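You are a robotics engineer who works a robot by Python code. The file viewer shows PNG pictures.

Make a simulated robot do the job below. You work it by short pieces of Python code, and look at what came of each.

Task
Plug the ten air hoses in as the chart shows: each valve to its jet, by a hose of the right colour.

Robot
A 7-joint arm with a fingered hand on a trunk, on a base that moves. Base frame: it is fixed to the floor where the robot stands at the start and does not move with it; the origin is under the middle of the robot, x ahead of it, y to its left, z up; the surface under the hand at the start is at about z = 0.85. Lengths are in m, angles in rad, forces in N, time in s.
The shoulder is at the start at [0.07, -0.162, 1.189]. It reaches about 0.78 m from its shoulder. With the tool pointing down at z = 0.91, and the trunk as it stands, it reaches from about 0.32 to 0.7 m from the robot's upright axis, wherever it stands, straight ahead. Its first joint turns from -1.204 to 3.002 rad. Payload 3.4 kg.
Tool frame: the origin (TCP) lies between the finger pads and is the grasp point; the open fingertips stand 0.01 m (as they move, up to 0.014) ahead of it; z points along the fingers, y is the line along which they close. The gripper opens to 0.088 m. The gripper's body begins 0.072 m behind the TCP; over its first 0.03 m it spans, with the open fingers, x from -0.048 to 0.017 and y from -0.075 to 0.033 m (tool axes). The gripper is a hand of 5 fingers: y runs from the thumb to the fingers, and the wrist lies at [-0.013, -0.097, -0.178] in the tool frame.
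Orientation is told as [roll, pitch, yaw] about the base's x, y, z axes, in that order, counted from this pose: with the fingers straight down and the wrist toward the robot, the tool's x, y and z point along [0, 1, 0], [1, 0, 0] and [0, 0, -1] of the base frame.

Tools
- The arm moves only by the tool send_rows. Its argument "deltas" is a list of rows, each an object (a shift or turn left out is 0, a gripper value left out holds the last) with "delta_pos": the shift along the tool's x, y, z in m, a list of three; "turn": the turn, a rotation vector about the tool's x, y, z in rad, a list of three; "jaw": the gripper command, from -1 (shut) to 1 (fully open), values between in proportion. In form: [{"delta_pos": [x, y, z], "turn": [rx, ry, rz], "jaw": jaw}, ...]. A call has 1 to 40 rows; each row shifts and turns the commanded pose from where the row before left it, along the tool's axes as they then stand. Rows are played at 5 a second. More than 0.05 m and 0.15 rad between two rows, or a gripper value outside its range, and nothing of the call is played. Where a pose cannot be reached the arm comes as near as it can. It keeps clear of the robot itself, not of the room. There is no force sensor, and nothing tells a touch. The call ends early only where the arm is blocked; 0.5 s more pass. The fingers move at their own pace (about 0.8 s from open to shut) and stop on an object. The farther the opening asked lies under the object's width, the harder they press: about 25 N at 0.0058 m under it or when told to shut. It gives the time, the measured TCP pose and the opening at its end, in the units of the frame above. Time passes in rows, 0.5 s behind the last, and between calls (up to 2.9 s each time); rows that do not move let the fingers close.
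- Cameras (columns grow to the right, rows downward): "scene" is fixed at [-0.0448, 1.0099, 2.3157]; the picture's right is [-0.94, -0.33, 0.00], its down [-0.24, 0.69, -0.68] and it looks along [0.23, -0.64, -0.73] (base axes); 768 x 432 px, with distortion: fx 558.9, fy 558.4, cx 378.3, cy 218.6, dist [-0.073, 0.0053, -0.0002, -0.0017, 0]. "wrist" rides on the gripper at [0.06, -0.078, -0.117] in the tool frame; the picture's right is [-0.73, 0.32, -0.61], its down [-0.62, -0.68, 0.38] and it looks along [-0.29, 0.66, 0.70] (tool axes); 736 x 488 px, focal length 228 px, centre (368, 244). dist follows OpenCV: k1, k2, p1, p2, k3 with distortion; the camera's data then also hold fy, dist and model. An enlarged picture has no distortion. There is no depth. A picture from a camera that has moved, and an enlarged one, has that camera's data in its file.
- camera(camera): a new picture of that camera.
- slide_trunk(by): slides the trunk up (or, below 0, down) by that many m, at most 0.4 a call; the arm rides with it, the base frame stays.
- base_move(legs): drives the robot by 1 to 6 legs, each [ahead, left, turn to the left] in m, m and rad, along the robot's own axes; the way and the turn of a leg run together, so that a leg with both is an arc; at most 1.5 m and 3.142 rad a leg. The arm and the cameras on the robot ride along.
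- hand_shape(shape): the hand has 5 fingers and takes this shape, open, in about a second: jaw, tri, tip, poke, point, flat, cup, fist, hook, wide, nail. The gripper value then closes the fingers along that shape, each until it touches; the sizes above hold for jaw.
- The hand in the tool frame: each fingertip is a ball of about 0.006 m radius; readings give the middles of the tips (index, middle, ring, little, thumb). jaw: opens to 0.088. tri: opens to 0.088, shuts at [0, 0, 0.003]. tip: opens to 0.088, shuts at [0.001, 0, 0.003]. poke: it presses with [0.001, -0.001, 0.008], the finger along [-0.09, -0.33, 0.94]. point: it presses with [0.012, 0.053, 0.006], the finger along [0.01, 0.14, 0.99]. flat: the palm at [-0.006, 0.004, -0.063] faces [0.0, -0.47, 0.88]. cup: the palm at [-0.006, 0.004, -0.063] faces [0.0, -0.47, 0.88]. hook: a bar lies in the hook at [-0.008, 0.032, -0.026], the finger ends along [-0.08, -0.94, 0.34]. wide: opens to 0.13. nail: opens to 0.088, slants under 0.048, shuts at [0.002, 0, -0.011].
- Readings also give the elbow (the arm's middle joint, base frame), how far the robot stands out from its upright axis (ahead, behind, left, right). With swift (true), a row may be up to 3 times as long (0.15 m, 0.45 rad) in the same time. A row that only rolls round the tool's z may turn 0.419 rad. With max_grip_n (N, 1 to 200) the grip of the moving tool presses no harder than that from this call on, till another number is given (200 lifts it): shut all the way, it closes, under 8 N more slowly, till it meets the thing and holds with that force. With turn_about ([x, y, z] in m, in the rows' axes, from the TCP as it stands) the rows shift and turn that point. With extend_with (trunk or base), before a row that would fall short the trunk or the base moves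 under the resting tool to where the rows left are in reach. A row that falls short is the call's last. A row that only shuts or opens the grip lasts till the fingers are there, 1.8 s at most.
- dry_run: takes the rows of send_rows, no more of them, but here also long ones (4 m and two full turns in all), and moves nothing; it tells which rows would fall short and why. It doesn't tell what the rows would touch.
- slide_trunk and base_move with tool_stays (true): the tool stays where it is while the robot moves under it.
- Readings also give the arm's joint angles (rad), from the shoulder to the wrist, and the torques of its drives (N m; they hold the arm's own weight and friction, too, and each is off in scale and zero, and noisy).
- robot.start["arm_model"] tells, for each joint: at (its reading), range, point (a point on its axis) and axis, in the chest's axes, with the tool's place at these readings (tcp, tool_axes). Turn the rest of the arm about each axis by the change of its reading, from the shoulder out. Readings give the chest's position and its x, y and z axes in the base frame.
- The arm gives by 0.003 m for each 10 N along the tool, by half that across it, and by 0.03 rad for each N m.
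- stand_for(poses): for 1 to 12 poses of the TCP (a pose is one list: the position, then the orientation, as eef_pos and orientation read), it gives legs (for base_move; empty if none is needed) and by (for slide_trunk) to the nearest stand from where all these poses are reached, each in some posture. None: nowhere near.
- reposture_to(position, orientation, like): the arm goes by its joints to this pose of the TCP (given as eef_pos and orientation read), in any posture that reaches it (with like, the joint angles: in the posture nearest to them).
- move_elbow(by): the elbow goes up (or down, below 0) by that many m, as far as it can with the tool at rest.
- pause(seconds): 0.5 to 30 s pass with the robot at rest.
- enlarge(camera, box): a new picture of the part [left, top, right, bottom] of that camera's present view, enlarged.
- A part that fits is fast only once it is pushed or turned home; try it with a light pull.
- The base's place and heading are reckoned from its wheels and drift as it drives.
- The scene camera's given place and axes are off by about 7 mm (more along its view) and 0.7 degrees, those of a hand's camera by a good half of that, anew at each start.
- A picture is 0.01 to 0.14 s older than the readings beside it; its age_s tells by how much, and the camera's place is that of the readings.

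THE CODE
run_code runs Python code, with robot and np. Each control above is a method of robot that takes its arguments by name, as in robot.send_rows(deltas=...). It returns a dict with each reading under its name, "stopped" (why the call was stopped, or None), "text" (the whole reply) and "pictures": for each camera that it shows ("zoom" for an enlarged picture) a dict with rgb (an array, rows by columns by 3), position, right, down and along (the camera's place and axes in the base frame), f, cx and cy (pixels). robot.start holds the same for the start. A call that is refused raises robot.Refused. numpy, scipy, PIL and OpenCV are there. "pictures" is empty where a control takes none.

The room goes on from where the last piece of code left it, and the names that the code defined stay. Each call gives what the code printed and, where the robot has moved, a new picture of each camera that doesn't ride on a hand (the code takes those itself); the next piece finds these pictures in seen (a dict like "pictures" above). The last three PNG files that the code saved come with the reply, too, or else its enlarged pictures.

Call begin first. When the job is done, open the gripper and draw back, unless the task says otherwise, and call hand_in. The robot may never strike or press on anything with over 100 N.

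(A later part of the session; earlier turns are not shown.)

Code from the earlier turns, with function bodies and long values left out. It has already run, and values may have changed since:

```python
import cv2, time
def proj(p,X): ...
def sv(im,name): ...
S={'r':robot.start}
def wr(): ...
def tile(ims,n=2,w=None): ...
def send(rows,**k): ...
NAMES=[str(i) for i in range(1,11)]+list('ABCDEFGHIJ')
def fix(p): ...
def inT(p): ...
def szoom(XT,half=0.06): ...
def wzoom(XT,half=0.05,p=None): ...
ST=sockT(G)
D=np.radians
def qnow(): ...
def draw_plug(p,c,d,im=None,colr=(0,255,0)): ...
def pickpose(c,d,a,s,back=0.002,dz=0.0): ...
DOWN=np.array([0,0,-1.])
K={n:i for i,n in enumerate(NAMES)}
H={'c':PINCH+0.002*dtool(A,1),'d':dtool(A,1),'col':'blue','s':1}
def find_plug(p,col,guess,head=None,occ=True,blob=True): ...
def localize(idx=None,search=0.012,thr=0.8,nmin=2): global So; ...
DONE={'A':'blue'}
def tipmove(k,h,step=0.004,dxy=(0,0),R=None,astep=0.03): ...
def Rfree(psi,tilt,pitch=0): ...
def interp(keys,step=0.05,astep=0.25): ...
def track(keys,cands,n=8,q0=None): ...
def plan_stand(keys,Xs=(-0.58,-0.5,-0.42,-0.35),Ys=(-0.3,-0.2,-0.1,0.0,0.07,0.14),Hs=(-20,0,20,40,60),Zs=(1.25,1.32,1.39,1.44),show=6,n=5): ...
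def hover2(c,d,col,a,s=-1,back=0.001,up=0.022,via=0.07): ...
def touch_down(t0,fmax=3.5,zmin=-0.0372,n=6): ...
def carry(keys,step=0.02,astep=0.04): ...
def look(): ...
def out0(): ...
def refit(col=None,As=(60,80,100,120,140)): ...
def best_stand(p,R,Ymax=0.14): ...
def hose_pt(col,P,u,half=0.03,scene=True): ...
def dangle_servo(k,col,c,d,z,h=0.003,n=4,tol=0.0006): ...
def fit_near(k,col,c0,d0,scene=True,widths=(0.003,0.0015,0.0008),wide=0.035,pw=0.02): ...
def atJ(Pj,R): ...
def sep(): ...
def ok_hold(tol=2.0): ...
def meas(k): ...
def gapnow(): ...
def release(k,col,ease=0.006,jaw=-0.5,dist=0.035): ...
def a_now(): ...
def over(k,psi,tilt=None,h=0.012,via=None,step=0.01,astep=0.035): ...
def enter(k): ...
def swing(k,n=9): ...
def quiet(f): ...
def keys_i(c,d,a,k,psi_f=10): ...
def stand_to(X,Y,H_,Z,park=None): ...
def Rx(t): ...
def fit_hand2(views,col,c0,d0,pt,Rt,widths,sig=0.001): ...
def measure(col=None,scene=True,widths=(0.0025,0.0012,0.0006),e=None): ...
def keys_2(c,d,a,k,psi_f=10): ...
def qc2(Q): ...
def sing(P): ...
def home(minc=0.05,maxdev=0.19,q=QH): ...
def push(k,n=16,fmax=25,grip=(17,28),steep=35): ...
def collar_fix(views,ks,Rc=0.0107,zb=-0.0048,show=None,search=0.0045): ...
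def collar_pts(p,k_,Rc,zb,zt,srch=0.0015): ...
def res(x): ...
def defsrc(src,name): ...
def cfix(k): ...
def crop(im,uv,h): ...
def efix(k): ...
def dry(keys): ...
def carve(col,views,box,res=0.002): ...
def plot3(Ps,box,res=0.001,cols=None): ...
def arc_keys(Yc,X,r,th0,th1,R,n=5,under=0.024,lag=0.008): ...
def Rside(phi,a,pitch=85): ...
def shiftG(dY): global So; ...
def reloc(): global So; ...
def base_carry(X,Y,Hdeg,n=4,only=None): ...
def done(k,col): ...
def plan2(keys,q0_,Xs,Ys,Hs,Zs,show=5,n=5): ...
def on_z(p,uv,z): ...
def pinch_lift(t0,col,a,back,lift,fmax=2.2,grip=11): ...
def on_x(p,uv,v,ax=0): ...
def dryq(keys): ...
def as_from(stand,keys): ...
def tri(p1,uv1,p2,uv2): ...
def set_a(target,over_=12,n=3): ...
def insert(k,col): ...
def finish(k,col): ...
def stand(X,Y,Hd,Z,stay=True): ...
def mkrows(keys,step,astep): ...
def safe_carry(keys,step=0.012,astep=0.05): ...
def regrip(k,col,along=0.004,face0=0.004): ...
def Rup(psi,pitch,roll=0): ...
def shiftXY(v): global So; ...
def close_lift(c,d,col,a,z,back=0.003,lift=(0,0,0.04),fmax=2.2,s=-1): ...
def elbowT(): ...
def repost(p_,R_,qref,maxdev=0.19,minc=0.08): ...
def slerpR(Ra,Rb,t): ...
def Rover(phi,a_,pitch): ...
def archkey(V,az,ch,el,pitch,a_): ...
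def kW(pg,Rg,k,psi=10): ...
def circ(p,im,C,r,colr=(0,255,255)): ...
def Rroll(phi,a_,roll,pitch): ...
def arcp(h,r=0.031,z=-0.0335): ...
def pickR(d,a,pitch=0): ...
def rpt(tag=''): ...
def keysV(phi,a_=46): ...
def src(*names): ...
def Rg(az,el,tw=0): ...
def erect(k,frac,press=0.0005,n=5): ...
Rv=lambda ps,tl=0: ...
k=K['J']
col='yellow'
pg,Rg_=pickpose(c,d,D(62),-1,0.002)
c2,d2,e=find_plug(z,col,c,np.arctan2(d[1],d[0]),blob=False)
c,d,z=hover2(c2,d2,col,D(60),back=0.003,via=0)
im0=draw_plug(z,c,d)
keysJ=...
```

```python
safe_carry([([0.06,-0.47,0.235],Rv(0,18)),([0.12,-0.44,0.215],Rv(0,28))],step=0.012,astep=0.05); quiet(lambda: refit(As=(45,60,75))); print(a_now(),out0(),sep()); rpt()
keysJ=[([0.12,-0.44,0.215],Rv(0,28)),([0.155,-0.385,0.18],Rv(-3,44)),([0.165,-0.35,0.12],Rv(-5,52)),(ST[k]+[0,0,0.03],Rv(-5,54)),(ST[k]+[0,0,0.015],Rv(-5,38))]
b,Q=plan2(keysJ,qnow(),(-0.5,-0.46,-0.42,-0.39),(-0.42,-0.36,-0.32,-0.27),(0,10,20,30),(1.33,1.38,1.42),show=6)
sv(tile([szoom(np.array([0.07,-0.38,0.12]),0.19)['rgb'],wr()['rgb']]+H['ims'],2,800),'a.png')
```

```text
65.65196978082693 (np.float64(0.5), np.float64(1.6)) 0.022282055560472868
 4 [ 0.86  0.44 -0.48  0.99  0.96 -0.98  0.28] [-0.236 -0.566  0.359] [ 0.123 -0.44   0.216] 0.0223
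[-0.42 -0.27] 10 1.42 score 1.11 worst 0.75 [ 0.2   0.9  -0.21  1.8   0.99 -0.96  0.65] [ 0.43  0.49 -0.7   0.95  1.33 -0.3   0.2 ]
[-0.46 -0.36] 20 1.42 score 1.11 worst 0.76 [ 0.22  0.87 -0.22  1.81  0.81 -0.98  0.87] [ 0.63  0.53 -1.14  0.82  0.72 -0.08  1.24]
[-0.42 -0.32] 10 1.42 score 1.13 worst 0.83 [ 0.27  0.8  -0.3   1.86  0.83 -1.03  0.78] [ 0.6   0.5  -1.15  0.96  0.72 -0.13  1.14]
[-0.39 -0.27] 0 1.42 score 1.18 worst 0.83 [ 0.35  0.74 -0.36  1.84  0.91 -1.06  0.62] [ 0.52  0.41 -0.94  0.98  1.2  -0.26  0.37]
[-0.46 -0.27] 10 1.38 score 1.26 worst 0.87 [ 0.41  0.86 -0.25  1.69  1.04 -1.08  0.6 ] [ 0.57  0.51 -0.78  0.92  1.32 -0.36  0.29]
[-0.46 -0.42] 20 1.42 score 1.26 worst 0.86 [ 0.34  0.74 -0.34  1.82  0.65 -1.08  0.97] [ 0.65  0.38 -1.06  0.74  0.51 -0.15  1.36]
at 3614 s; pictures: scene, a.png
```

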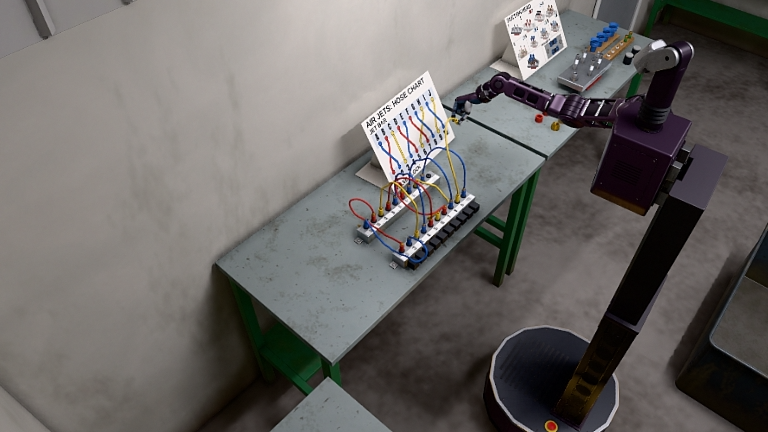

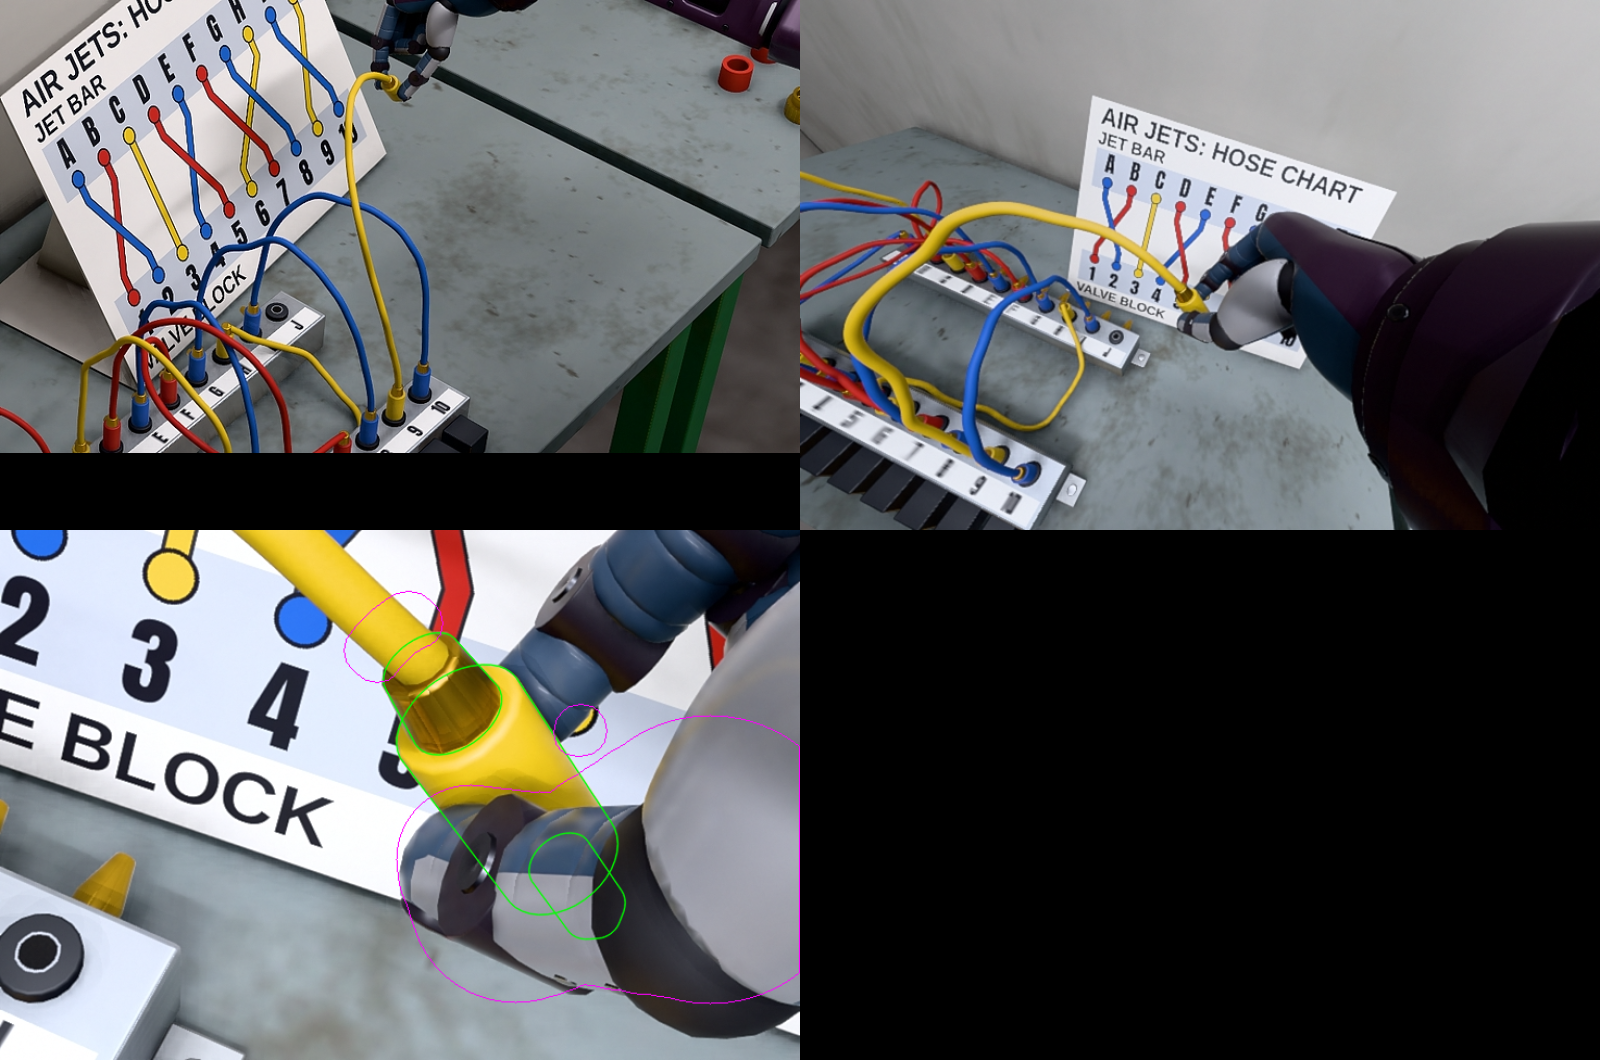

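```python
safe_carry([([0.125,-0.44,0.205],Rv(-22,16))],step=0.012,astep=0.06)
stand(-0.43,-0.31,12,1.41); rpt(); quiet(lambda: refit(As=(45,60,75))); print(a_now(),out0(),sep())
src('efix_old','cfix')
w_=inT(fix(wr())); im=w_['rgb'].copy()
for n_ in ('10','I','J','9'):
    u=proj(w_,ST[K[n_]])[0]; cv2.circle(im,(int(round(u[0])),int(round(u[1]))),2,(255,0,255),-1)
sv(tile([szoom(np.array([0.07,-0.38,0.12]),0.19)['rgb'],im]+H['ims'],2,800),'a.png')
```

```text
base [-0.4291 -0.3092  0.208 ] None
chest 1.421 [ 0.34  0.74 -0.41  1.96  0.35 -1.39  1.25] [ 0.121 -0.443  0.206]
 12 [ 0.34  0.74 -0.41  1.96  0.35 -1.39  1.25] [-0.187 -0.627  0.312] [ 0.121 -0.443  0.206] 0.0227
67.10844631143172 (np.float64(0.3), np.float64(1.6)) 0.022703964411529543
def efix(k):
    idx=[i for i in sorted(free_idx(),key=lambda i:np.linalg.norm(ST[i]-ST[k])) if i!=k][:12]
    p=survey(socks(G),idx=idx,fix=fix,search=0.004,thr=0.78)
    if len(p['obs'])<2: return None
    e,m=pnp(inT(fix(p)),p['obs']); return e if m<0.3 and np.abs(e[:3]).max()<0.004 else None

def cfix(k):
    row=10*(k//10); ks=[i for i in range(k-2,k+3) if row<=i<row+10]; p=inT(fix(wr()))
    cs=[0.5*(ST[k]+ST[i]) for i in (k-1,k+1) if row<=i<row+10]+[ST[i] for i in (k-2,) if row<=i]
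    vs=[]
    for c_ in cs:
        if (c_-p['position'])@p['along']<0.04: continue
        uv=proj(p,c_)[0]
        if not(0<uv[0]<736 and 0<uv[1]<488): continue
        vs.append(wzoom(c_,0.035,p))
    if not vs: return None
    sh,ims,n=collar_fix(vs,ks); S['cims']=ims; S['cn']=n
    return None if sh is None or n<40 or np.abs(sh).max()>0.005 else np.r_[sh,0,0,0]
at 3621 s; pictures: scene, a.png
```

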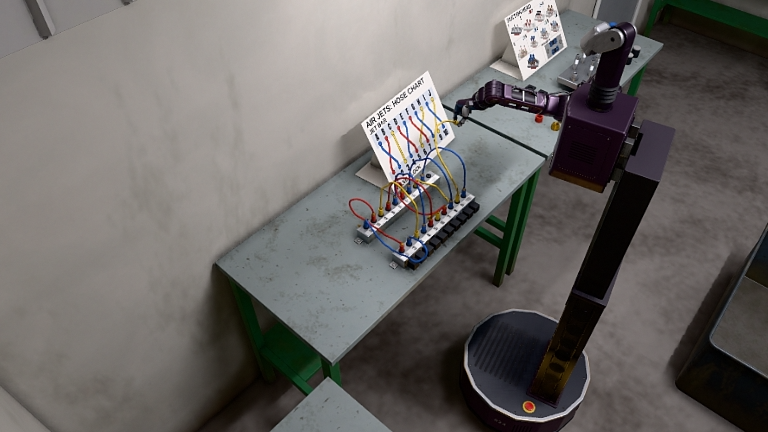

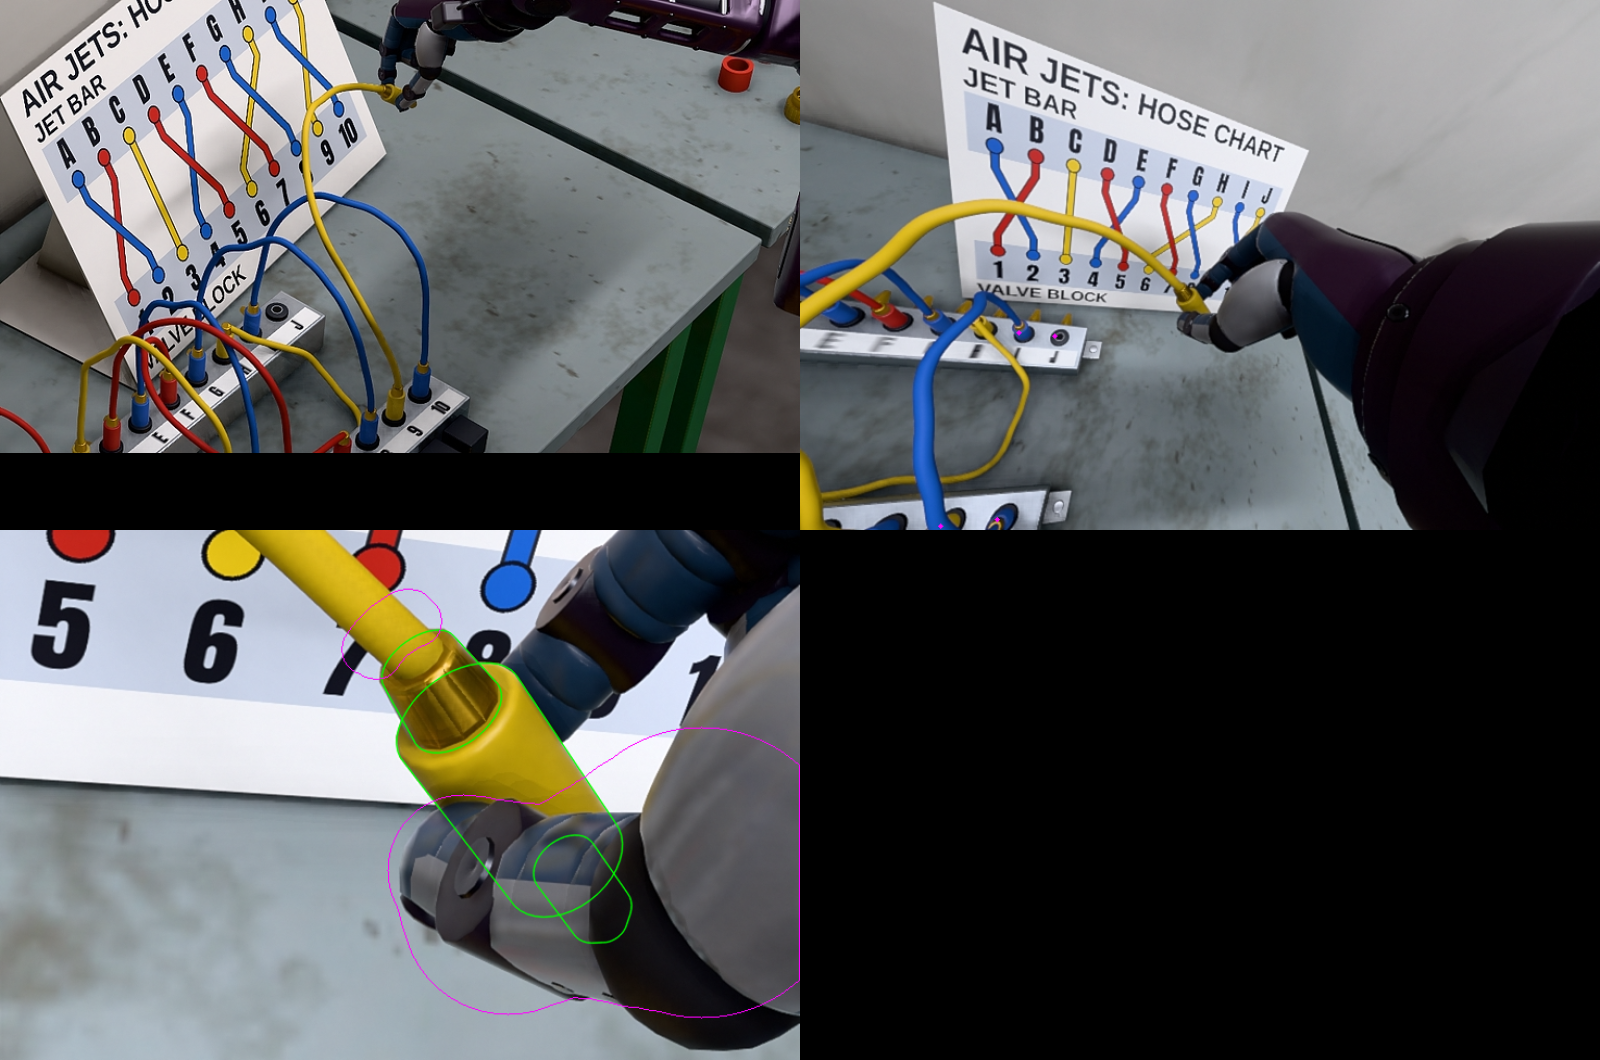

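```python
p=localize(search=0.012,nmin=1)
ims=[]
for p_,R_ in [([0.15,-0.43,0.15],Rv(-12,28)),([0.165,-0.40,0.095],Rv(-10,42))]:
    safe_carry([(p_,R_)],step=0.012,astep=0.06); quiet(lambda: refit(As=(50,65,80))); print(a_now(),out0(),sep())
    ims+=[szoom(np.array([0.08,-0.36,0.1]),0.17)['rgb'],wr()['rgb']]
    if a_now()>78: break
rpt(); sv(tile(ims+H['ims'],2,800),'a.png')
```

```text
localized ['J'] res 0.00 shift [-0.3 -5.6 -0. ] turn [ 0.  -0.   0.2]
68.00214880629856 (np.float64(0.4), np.float64(2.5)) 0.022027482833950864
66.93200537145643 (np.float64(0.4), np.float64(2.4)) 0.022027482833950864
 12 [ 0.32  0.64 -0.5   1.32  0.91 -0.46  0.74] [-0.191 -0.595  0.289] [ 0.165 -0.399  0.095] 0.022
at 3624 s; pictures: scene, a.png
```

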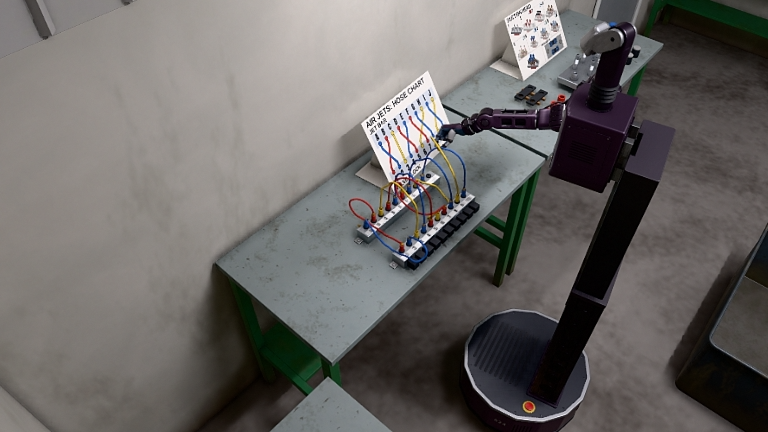

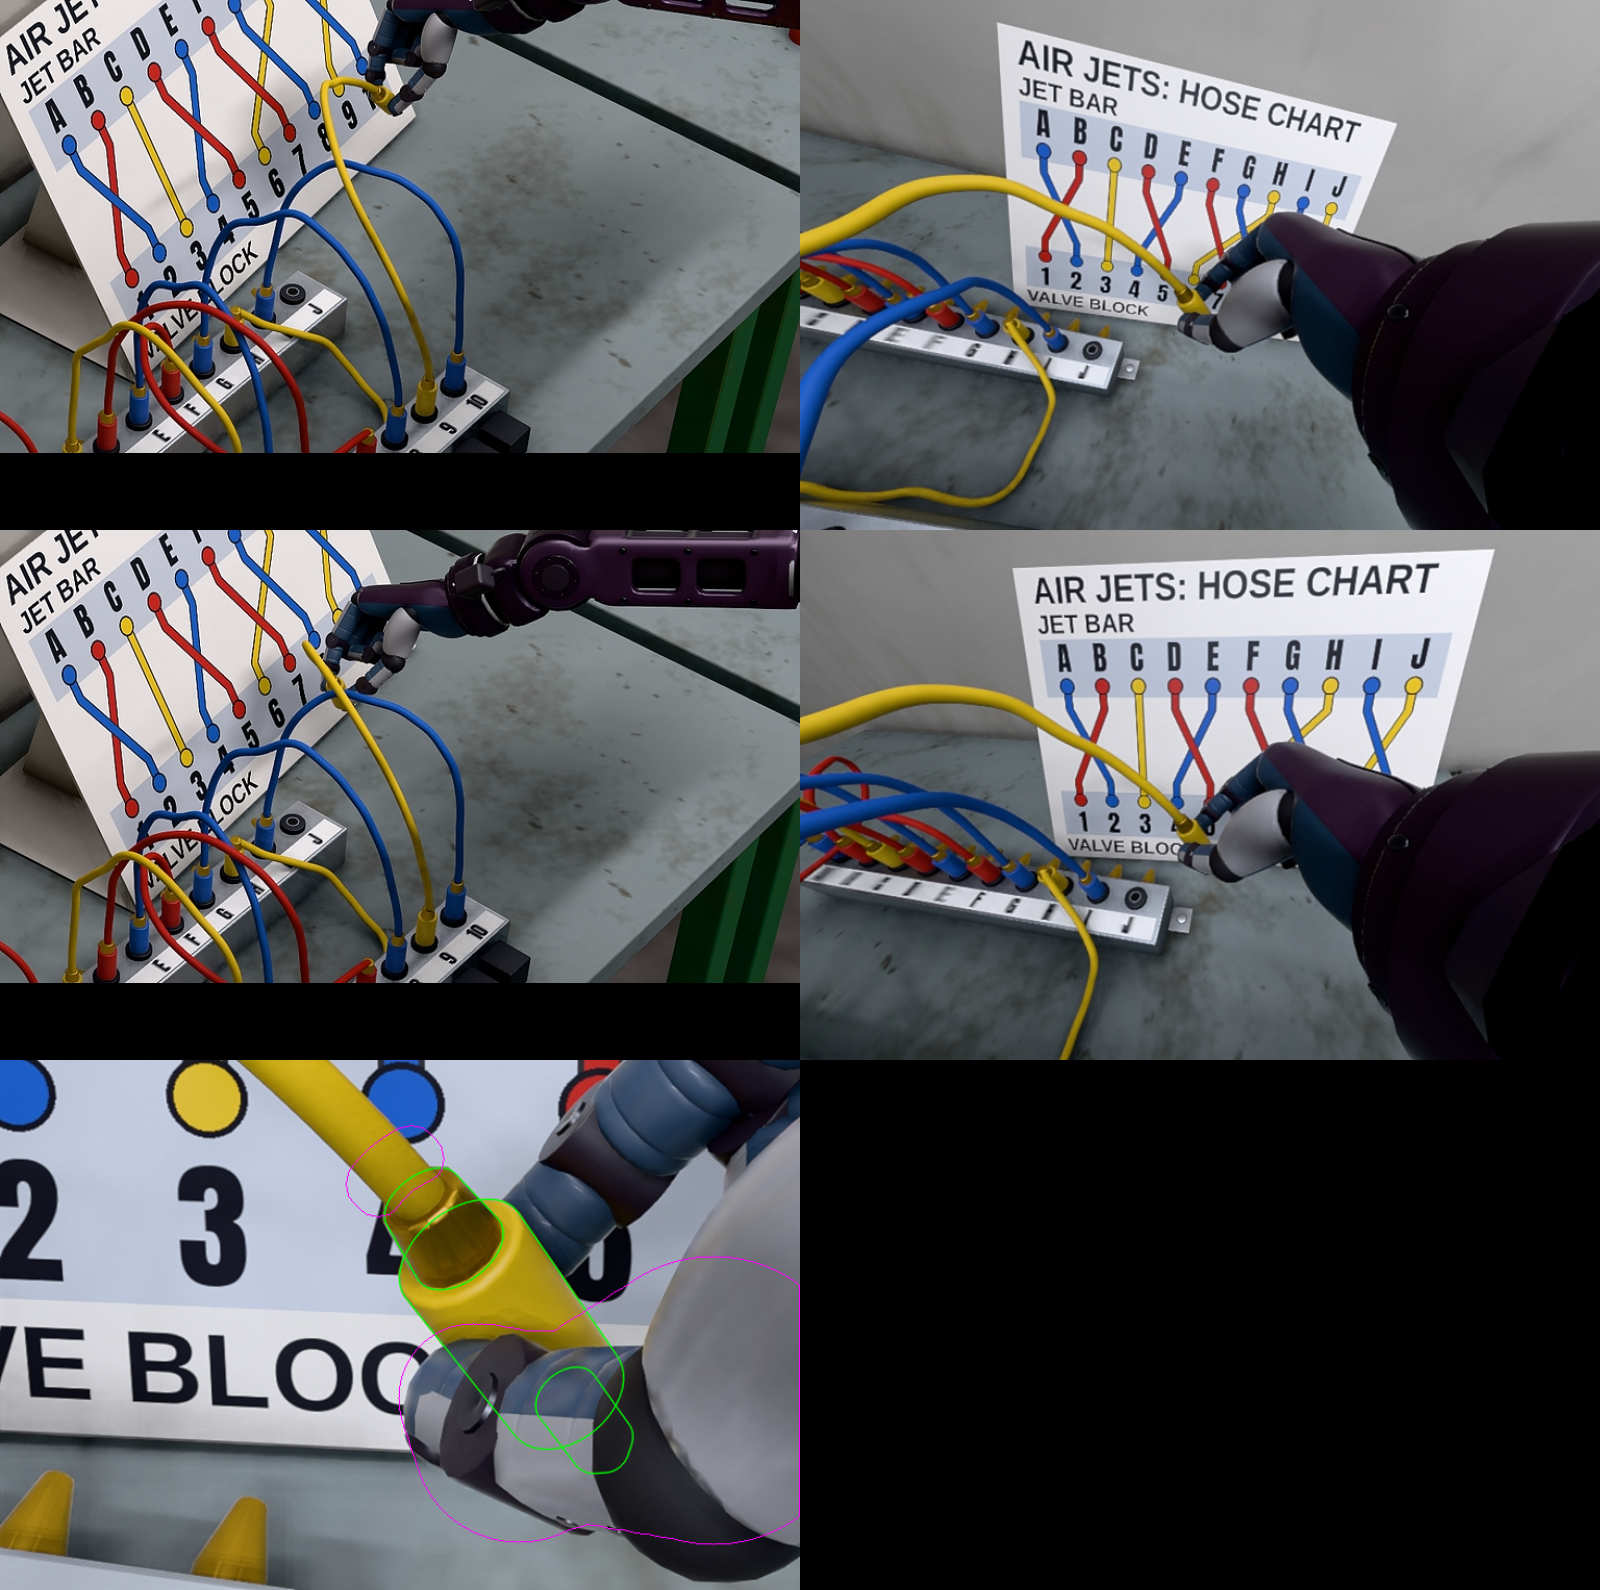

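```python
p=localize(search=0.008,nmin=1); S['m2']=True; S.pop('elast',None)
over(k,-8,60,h=0.012,via=[([0.163,-0.365,0.065],Rv(-8,56))]); print(a_now(),out0(),sep(),S.get('cn'),S.get('elast',[None])[0])
rpt(); sv(tile(H['ims']+[szoom(np.array([0.1,-0.35,0.08]),0.15)['rgb'],wr()['rgb']],2,800),'a.png')
```

```text
localized ['J'] res 0.00 shift [-0.9  0.7 -0. ] turn [-0.  -0.  -0.1]
4 rows every row is in reach
fingertips at the last pose, as now be
plug [ 0.1594 -0.3383  0.0464] [ 0.   -0.1  -0.99] err 0.12 | tool [-1.6 -0.3  3.8] [-0.91  0.01  0.41] a 66 out 0.4 along 2.3 sh [0. 0. 0.] 
(np.float64(0.6), np.float64(2.6))
two views [ 0.1579 -0.3379  0.0463] [-0.   -0.11 -0.99] err 0.15 tool [-1.8  0.3  4.3] [-0.92  0.01  0.4 ]
   tip ball [-1.1 -0.6 25. ] tilt 6.5 gap 33.4 tips [[1.4, 10.7, 2.1], [0.3, -11.3, 2.1]]
66.40909286115443 (np.float64(0.5), np.float64(2.3)) 0.022027482833950864 193 [-0.0022  0.0001  0.0004  0.      0.      0.    ]
 12 [ 0.33  0.35 -0.3   0.88  1.93 -0.46 -0.45] [-0.186 -0.518  0.258] [ 0.159 -0.34   0.049] 0.022
at 3627 s; pictures: scene, a.png
```

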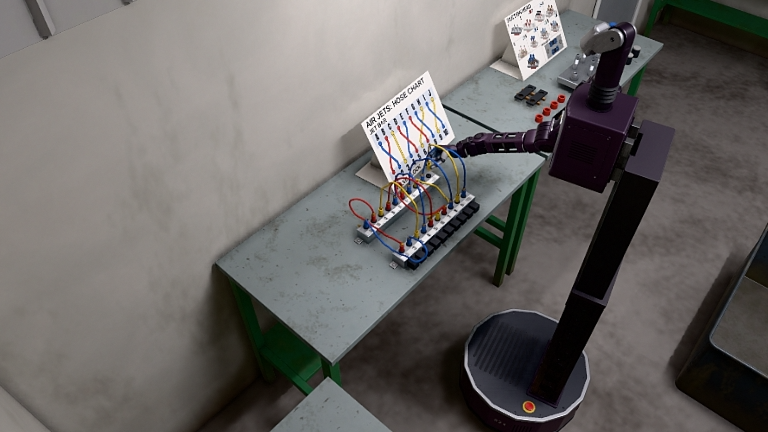

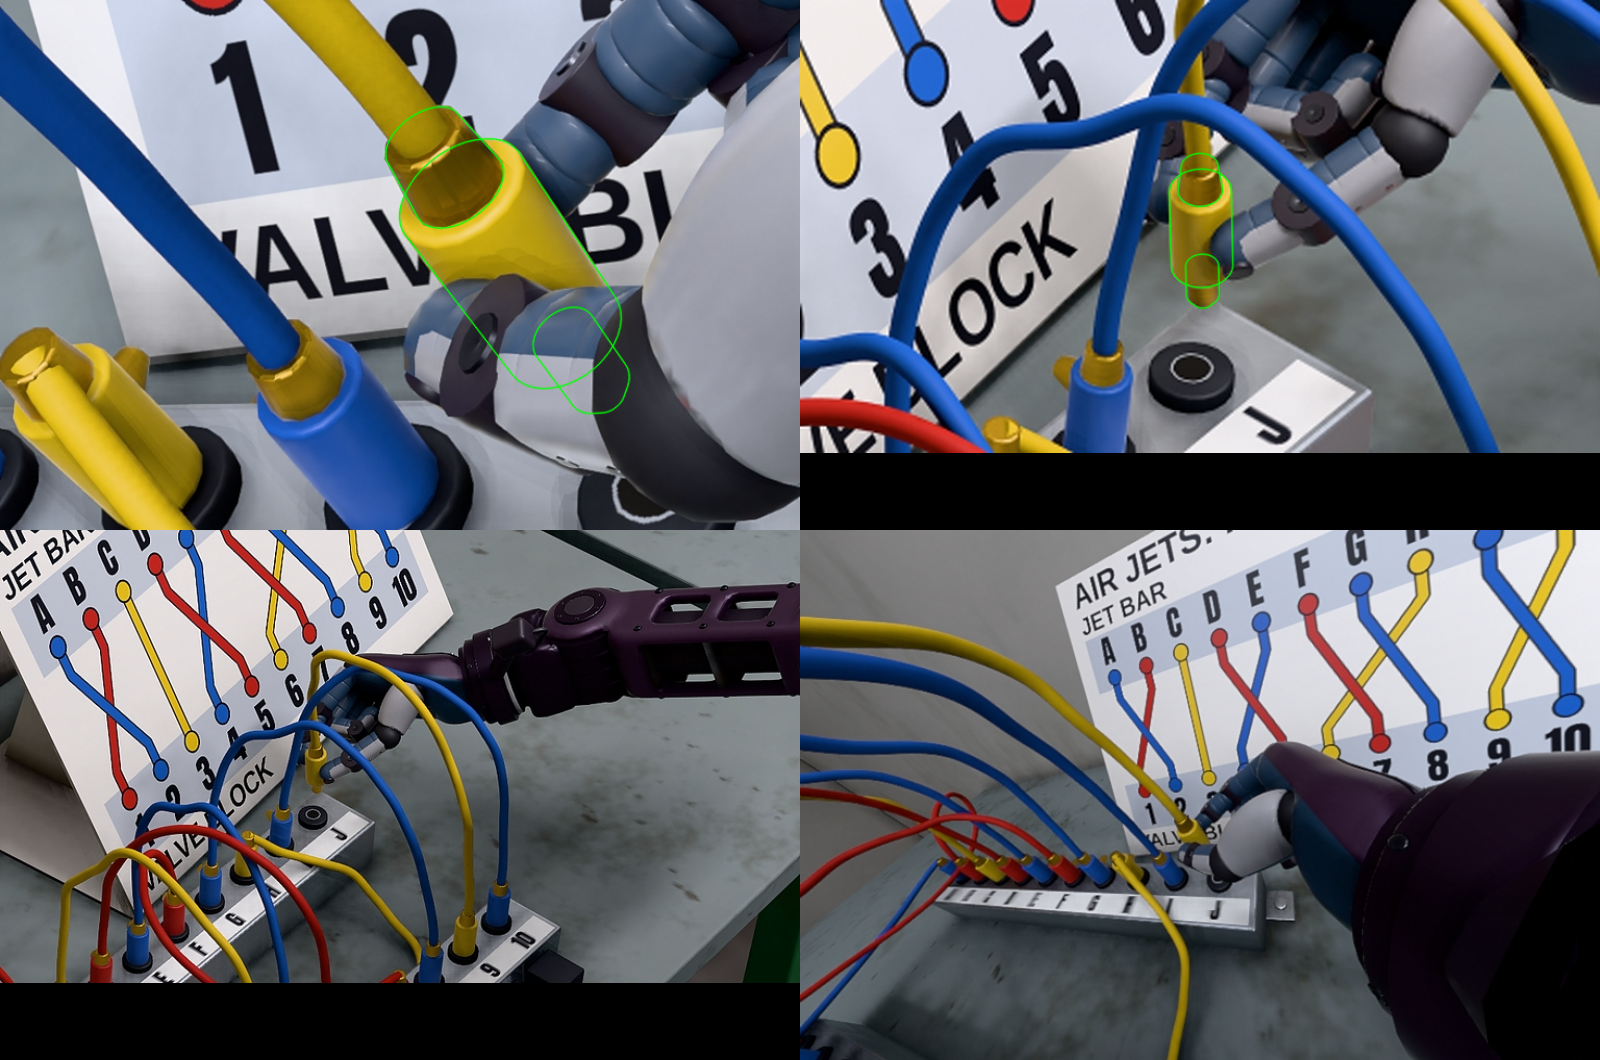

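```python
tipmove(k,0.013,step=0.005); meas(k)
tp=enter(k); ims=list(H['ims'])
if np.linalg.norm(tp[:2])<0.0025 and tp[2]<0.0022: swing(k)
print(a_now(),out0(),gapnow(),S.get('cn'),S['elast'][0])
sv(tile(ims+H['ims'],2,800),'a.png')
```

```text
two views [ 0.1613 -0.337   0.0354] [-0.03 -0.1  -0.99] err 0.16 tool [-1.4  0.3  4.4] [-0.92 -0.01  0.4 ]
   tip ball [ 1.7  0.5 14.1] tilt 6.1 gap 22.5 tips [[1.4, 10.7, 2.1], [0.8, -11.9, 1.9]]
two views [ 0.1585 -0.3373  0.0272] [-0.03 -0.1  -0.99] err 0.17 tool [-1.4  0.3  4.5] [-0.91 -0.02  0.4 ]
   tip ball [-1.2  0.1  5.8] tilt 6.1 gap 14.3 tips [[1.4, 10.7, 2.1], [0.8, -11.9, 1.9]]
two views [ 0.1594 -0.3379  0.0275] [-0.04 -0.1  -0.99] err 0.16 tool [-1.4  0.3  4.5] [-0.92 -0.02  0.4 ]
   tip ball [-0.3 -0.4  6.1] tilt 6.2 gap 14.6 tips [[1.4, 10.7, 2.1], [0.8, -11.9, 1.9]]
two views [ 0.1581 -0.3372  0.0219] [ 0.04 -0.1  -0.99] err 0.22 tool [-1.3  0.7  4.1] [-0.91  0.05  0.42]
   tip ball [0.1 0.3 0.5] tilt 6.1 gap 9.0 tips [[0.6, 10.3, 2.8], [0.0, -12.8, 2.1]]
fz 3.4
two views [ 0.1597 -0.3389  0.0216] [-0.02 -0.03 -1.  ] err 0.22 tool [-1.1  0.7  4.7] [-0.89 -0.02  0.46]
   tip ball [ 0.3 -0.   0.1] tilt 2.3 gap 8.6 tips [[0.6, 10.3, 2.8], [1.0, -12.1, 2.4]]
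fz 2.0
62.29468224855748 (np.float64(0.6), np.float64(1.3)) 0.008603157845920016 168 [-0.0026 -0.0006  0.0012  0.      0.      0.    ]
at 3632 s; pictures: scene, a.png
```

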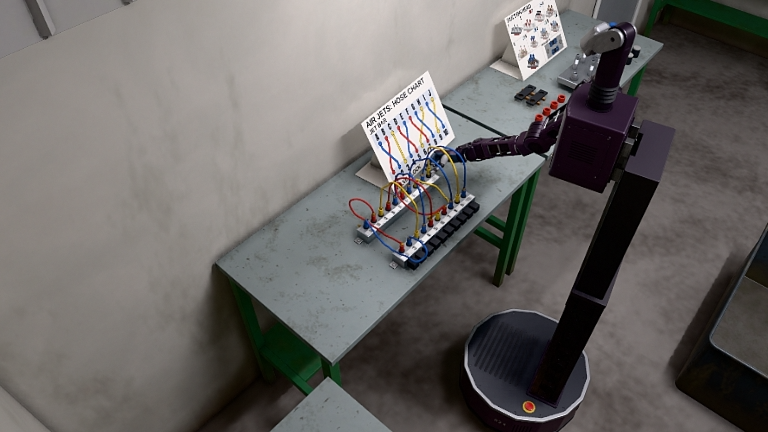

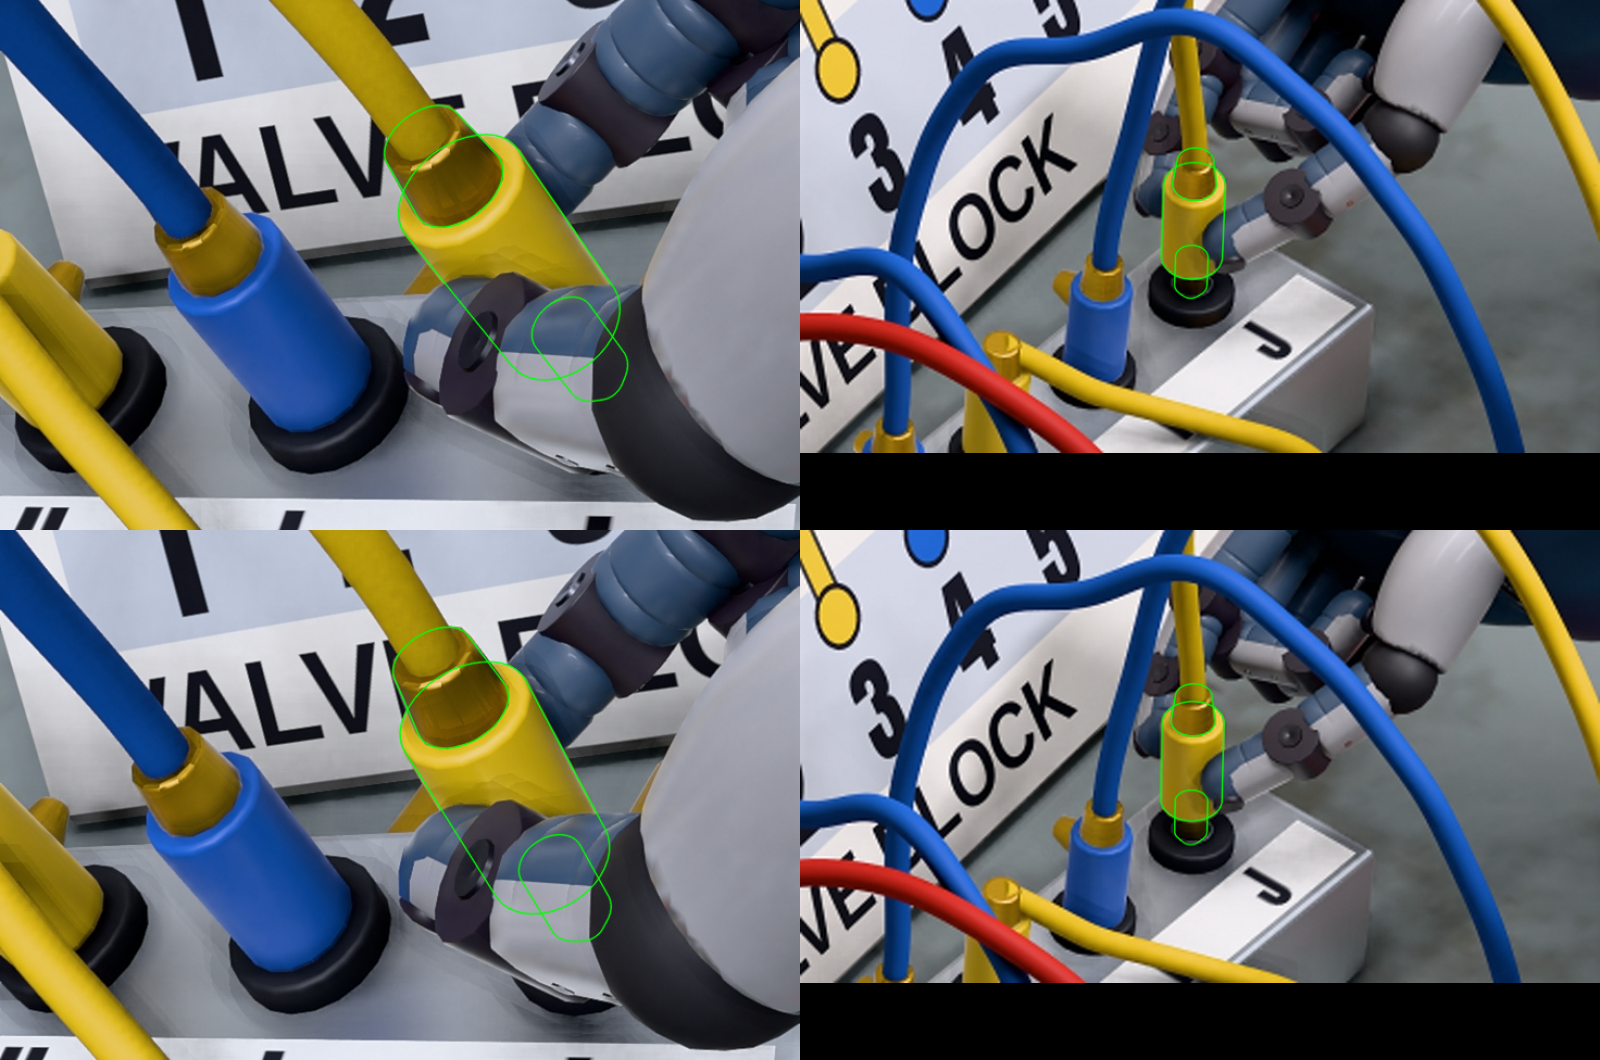

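```python
ok=push(k,grip=(17,26),steep=40); print(ok)
sv(tile(H['ims']+[szoom(np.array([0.1,-0.33,0.08]),0.14)['rgb']],2,800),'a.png')
```

```text
gap 7.9 top [ 1.3 -0. ] [-0.049 -0.001] out 1.0 along 2.0 fz 4.5 tcp z 0.0232 hand 60 err 0.23
   gap 7.5 top [-0.3 -0. ] [ 0.025 -0.008] out 1.6 along 1.7 fz 4.5 tcp z 0.0226 hand 54 err 0.25
   gap 5.6 top [ 1.8 -1. ] [ 0.113 -0.143] out -0.1 along 1.9 fz 5.6 tcp z 0.0209 hand 48 err 0.29
   gap 5.3 top [ 2. -2.] [ 0.114 -0.119] out 0.1 along 2.2 fz 5.8 tcp z 0.0204 hand 43 err 0.29
   gap 5.3 top [ 2.3 -1.7] [ 0.114 -0.137] out 0.2 along 2.2 fz 8.2 tcp z 0.0200 hand 40 err 0.29
   gap 4.6 top [ 2.3 -1.9] [ 0.111 -0.151] out 0.1 along 1.7 fz 11.7 tcp z 0.0198 hand 40 err 0.26
   gap 4.1 top [ 2.6 -2.1] [ 0.097 -0.139] out 0.2 along 1.3 fz 13.3 tcp z 0.0187 hand 40 err 0.28
   gap 3.8 top [ 2.4 -2. ] [ 0.105 -0.138] out 0.1 along 1.2 fz 15.6 tcp z 0.0183 hand 40 err 0.28
   gap 3.5 top [ 1.9 -2.2] [ 0.12  -0.133] out 0.2 along 1.2 fz 18.2 tcp z 0.0183 hand 40 err 0.27
   gap -0.4 top [ 1.3 -1.9] [ 0.15  -0.147] out -0.3 along 2.1 fz 14.7 tcp z 0.0142 hand 40 err 0.27
True
at 3642 s; pictures: scene, a.png
```

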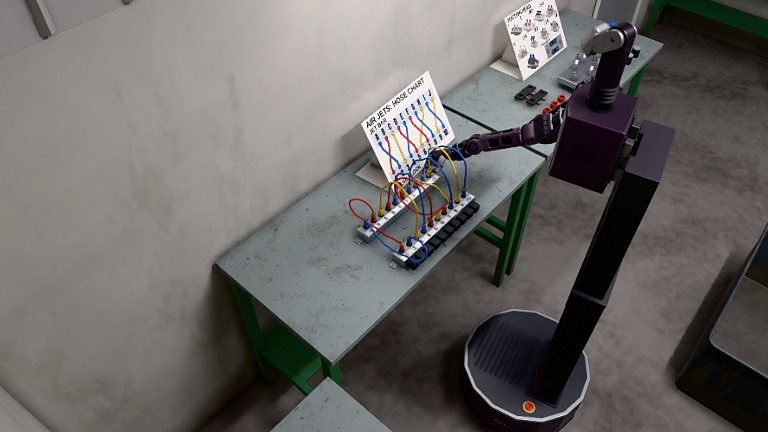

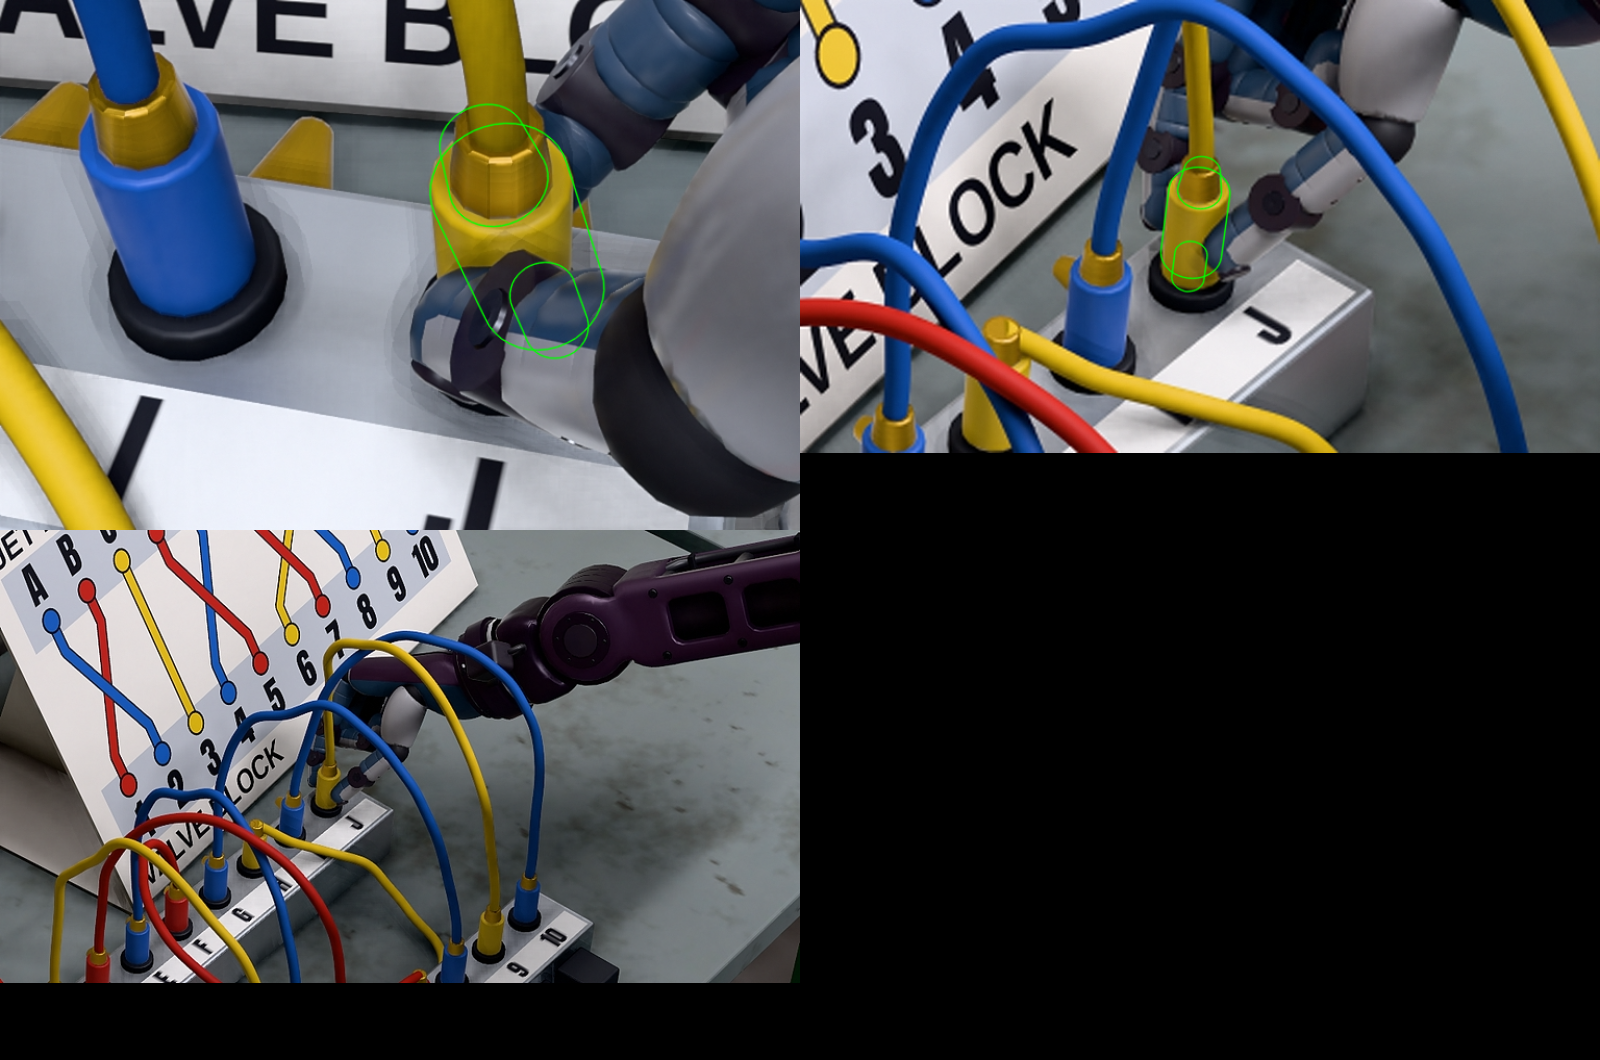

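```python
print(finish(k,col)); done(k,col); rpt(); print(DONE)
```

```text
fz 4.5
J gap -0.6 mm tilt [1.8 0.3] xy [-0.1  0.1] fit 0.30
J collar gap -2.0 score 0.99 dx 1
(np.float64(-0.000630656735558306), np.float64(-0.002))
 12 [ 0.32  0.56 -0.55  1.2   0.91 -0.39  0.64] [-0.188 -0.574  0.275] [ 0.155 -0.378  0.052] 0.0349
{'A': 'blue', 'B': 'red', '1': 'red', '2': 'blue', '3': 'yellow', 'C': 'yellow', '4': 'blue', '5': 'red', 'D': 'red', 'E': 'blue', '6': 'yellow', '7': 'red', 'F': 'red', '8': 'blue', 'G': 'blue', 'H': 'yellow', '9': 'yellow', '10': 'blue', 'I': 'blue', 'J': 'yellow'}
at 3646 s; pictures: scene, a.png
```

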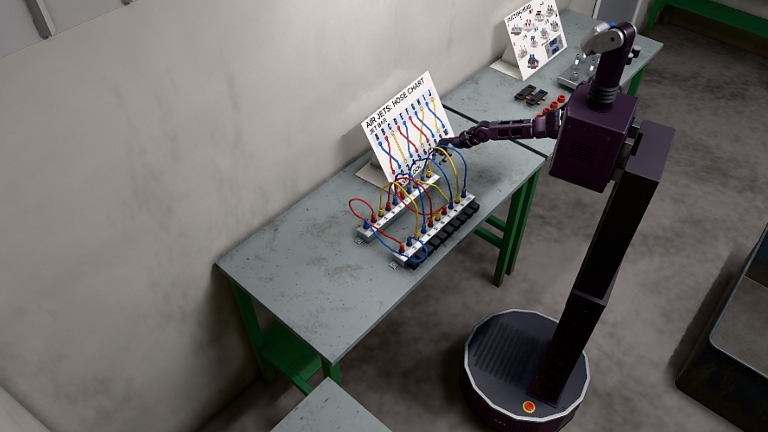

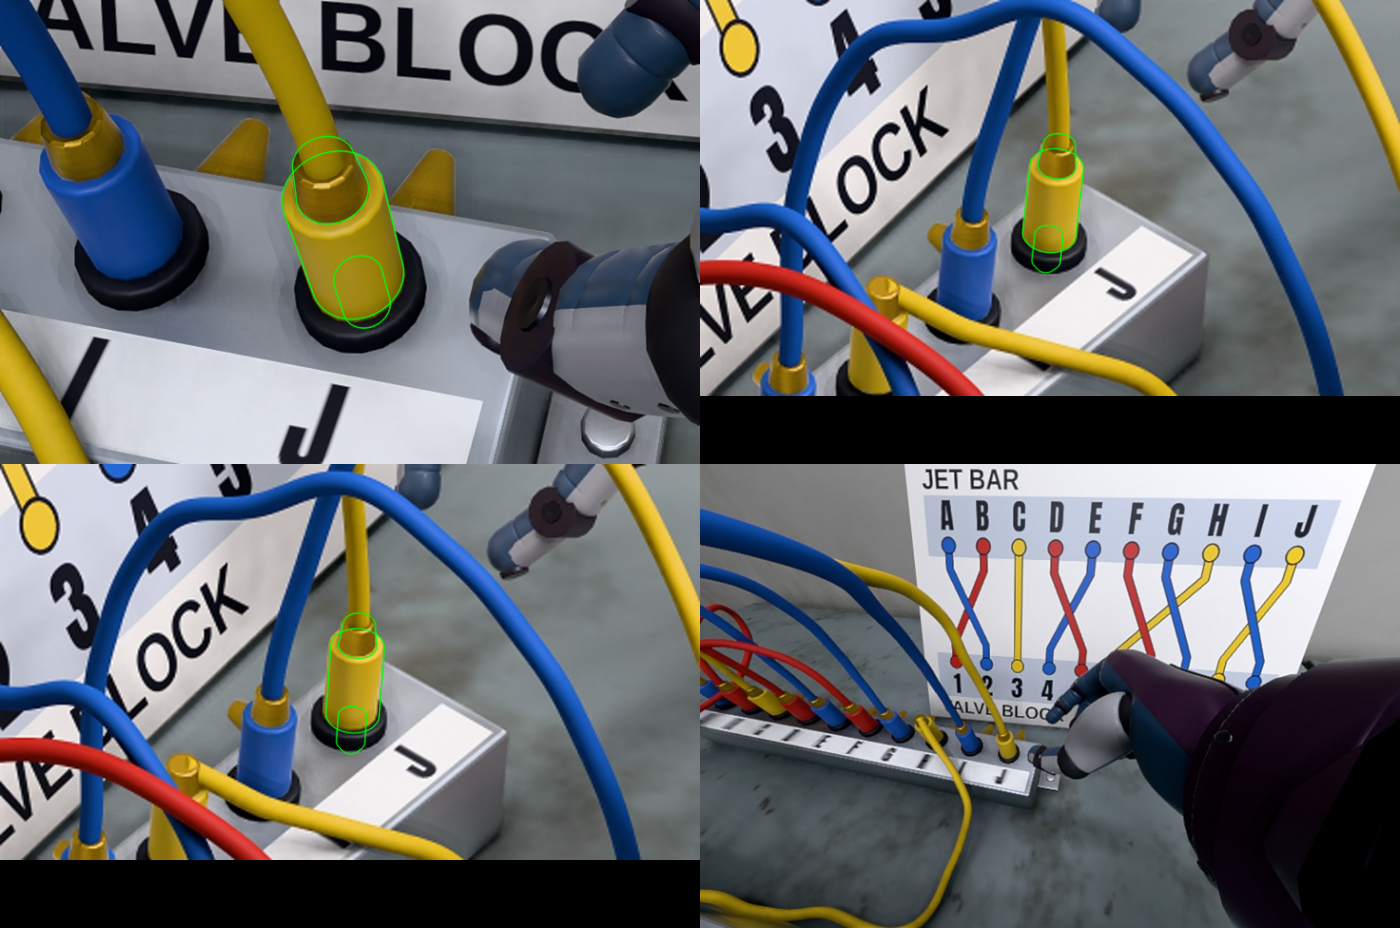

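```python
safe_carry([([0.15,-0.44,0.085],Rv(-8,38)),([0.1,-0.52,0.17],Rv(-8,25))],step=0.015,astep=0.08); rpt()
ims=[]
for i in range(20):
    z=szoom(ST[i]+[0,0,0.014],0.024); c_=ST[i]+[0,0,0.013]; im=draw_plug(z,c_,DOWN); h,w=im.shape[:2]
    im=np.ascontiguousarray(im[:,w//2-h//2:w//2+h//2]); cv2.putText(im,NAMES[i]+' '+DONE[NAMES[i]],(5,30),0,1.0,(255,255,255),2); ims.append(im)
sv(tile(ims,5,330),'a.png')
sv(szoom(np.array([0.08,-0.16,0.06]),0.2)['rgb'],'b.png')
```

```text
12 [ 0.02  1.1  -0.32  1.82  0.82 -0.68  0.98] [-0.244 -0.707  0.378] [ 0.095 -0.518  0.169] 0.0349
at 3650 s; pictures: scene, a.png, b.png
```

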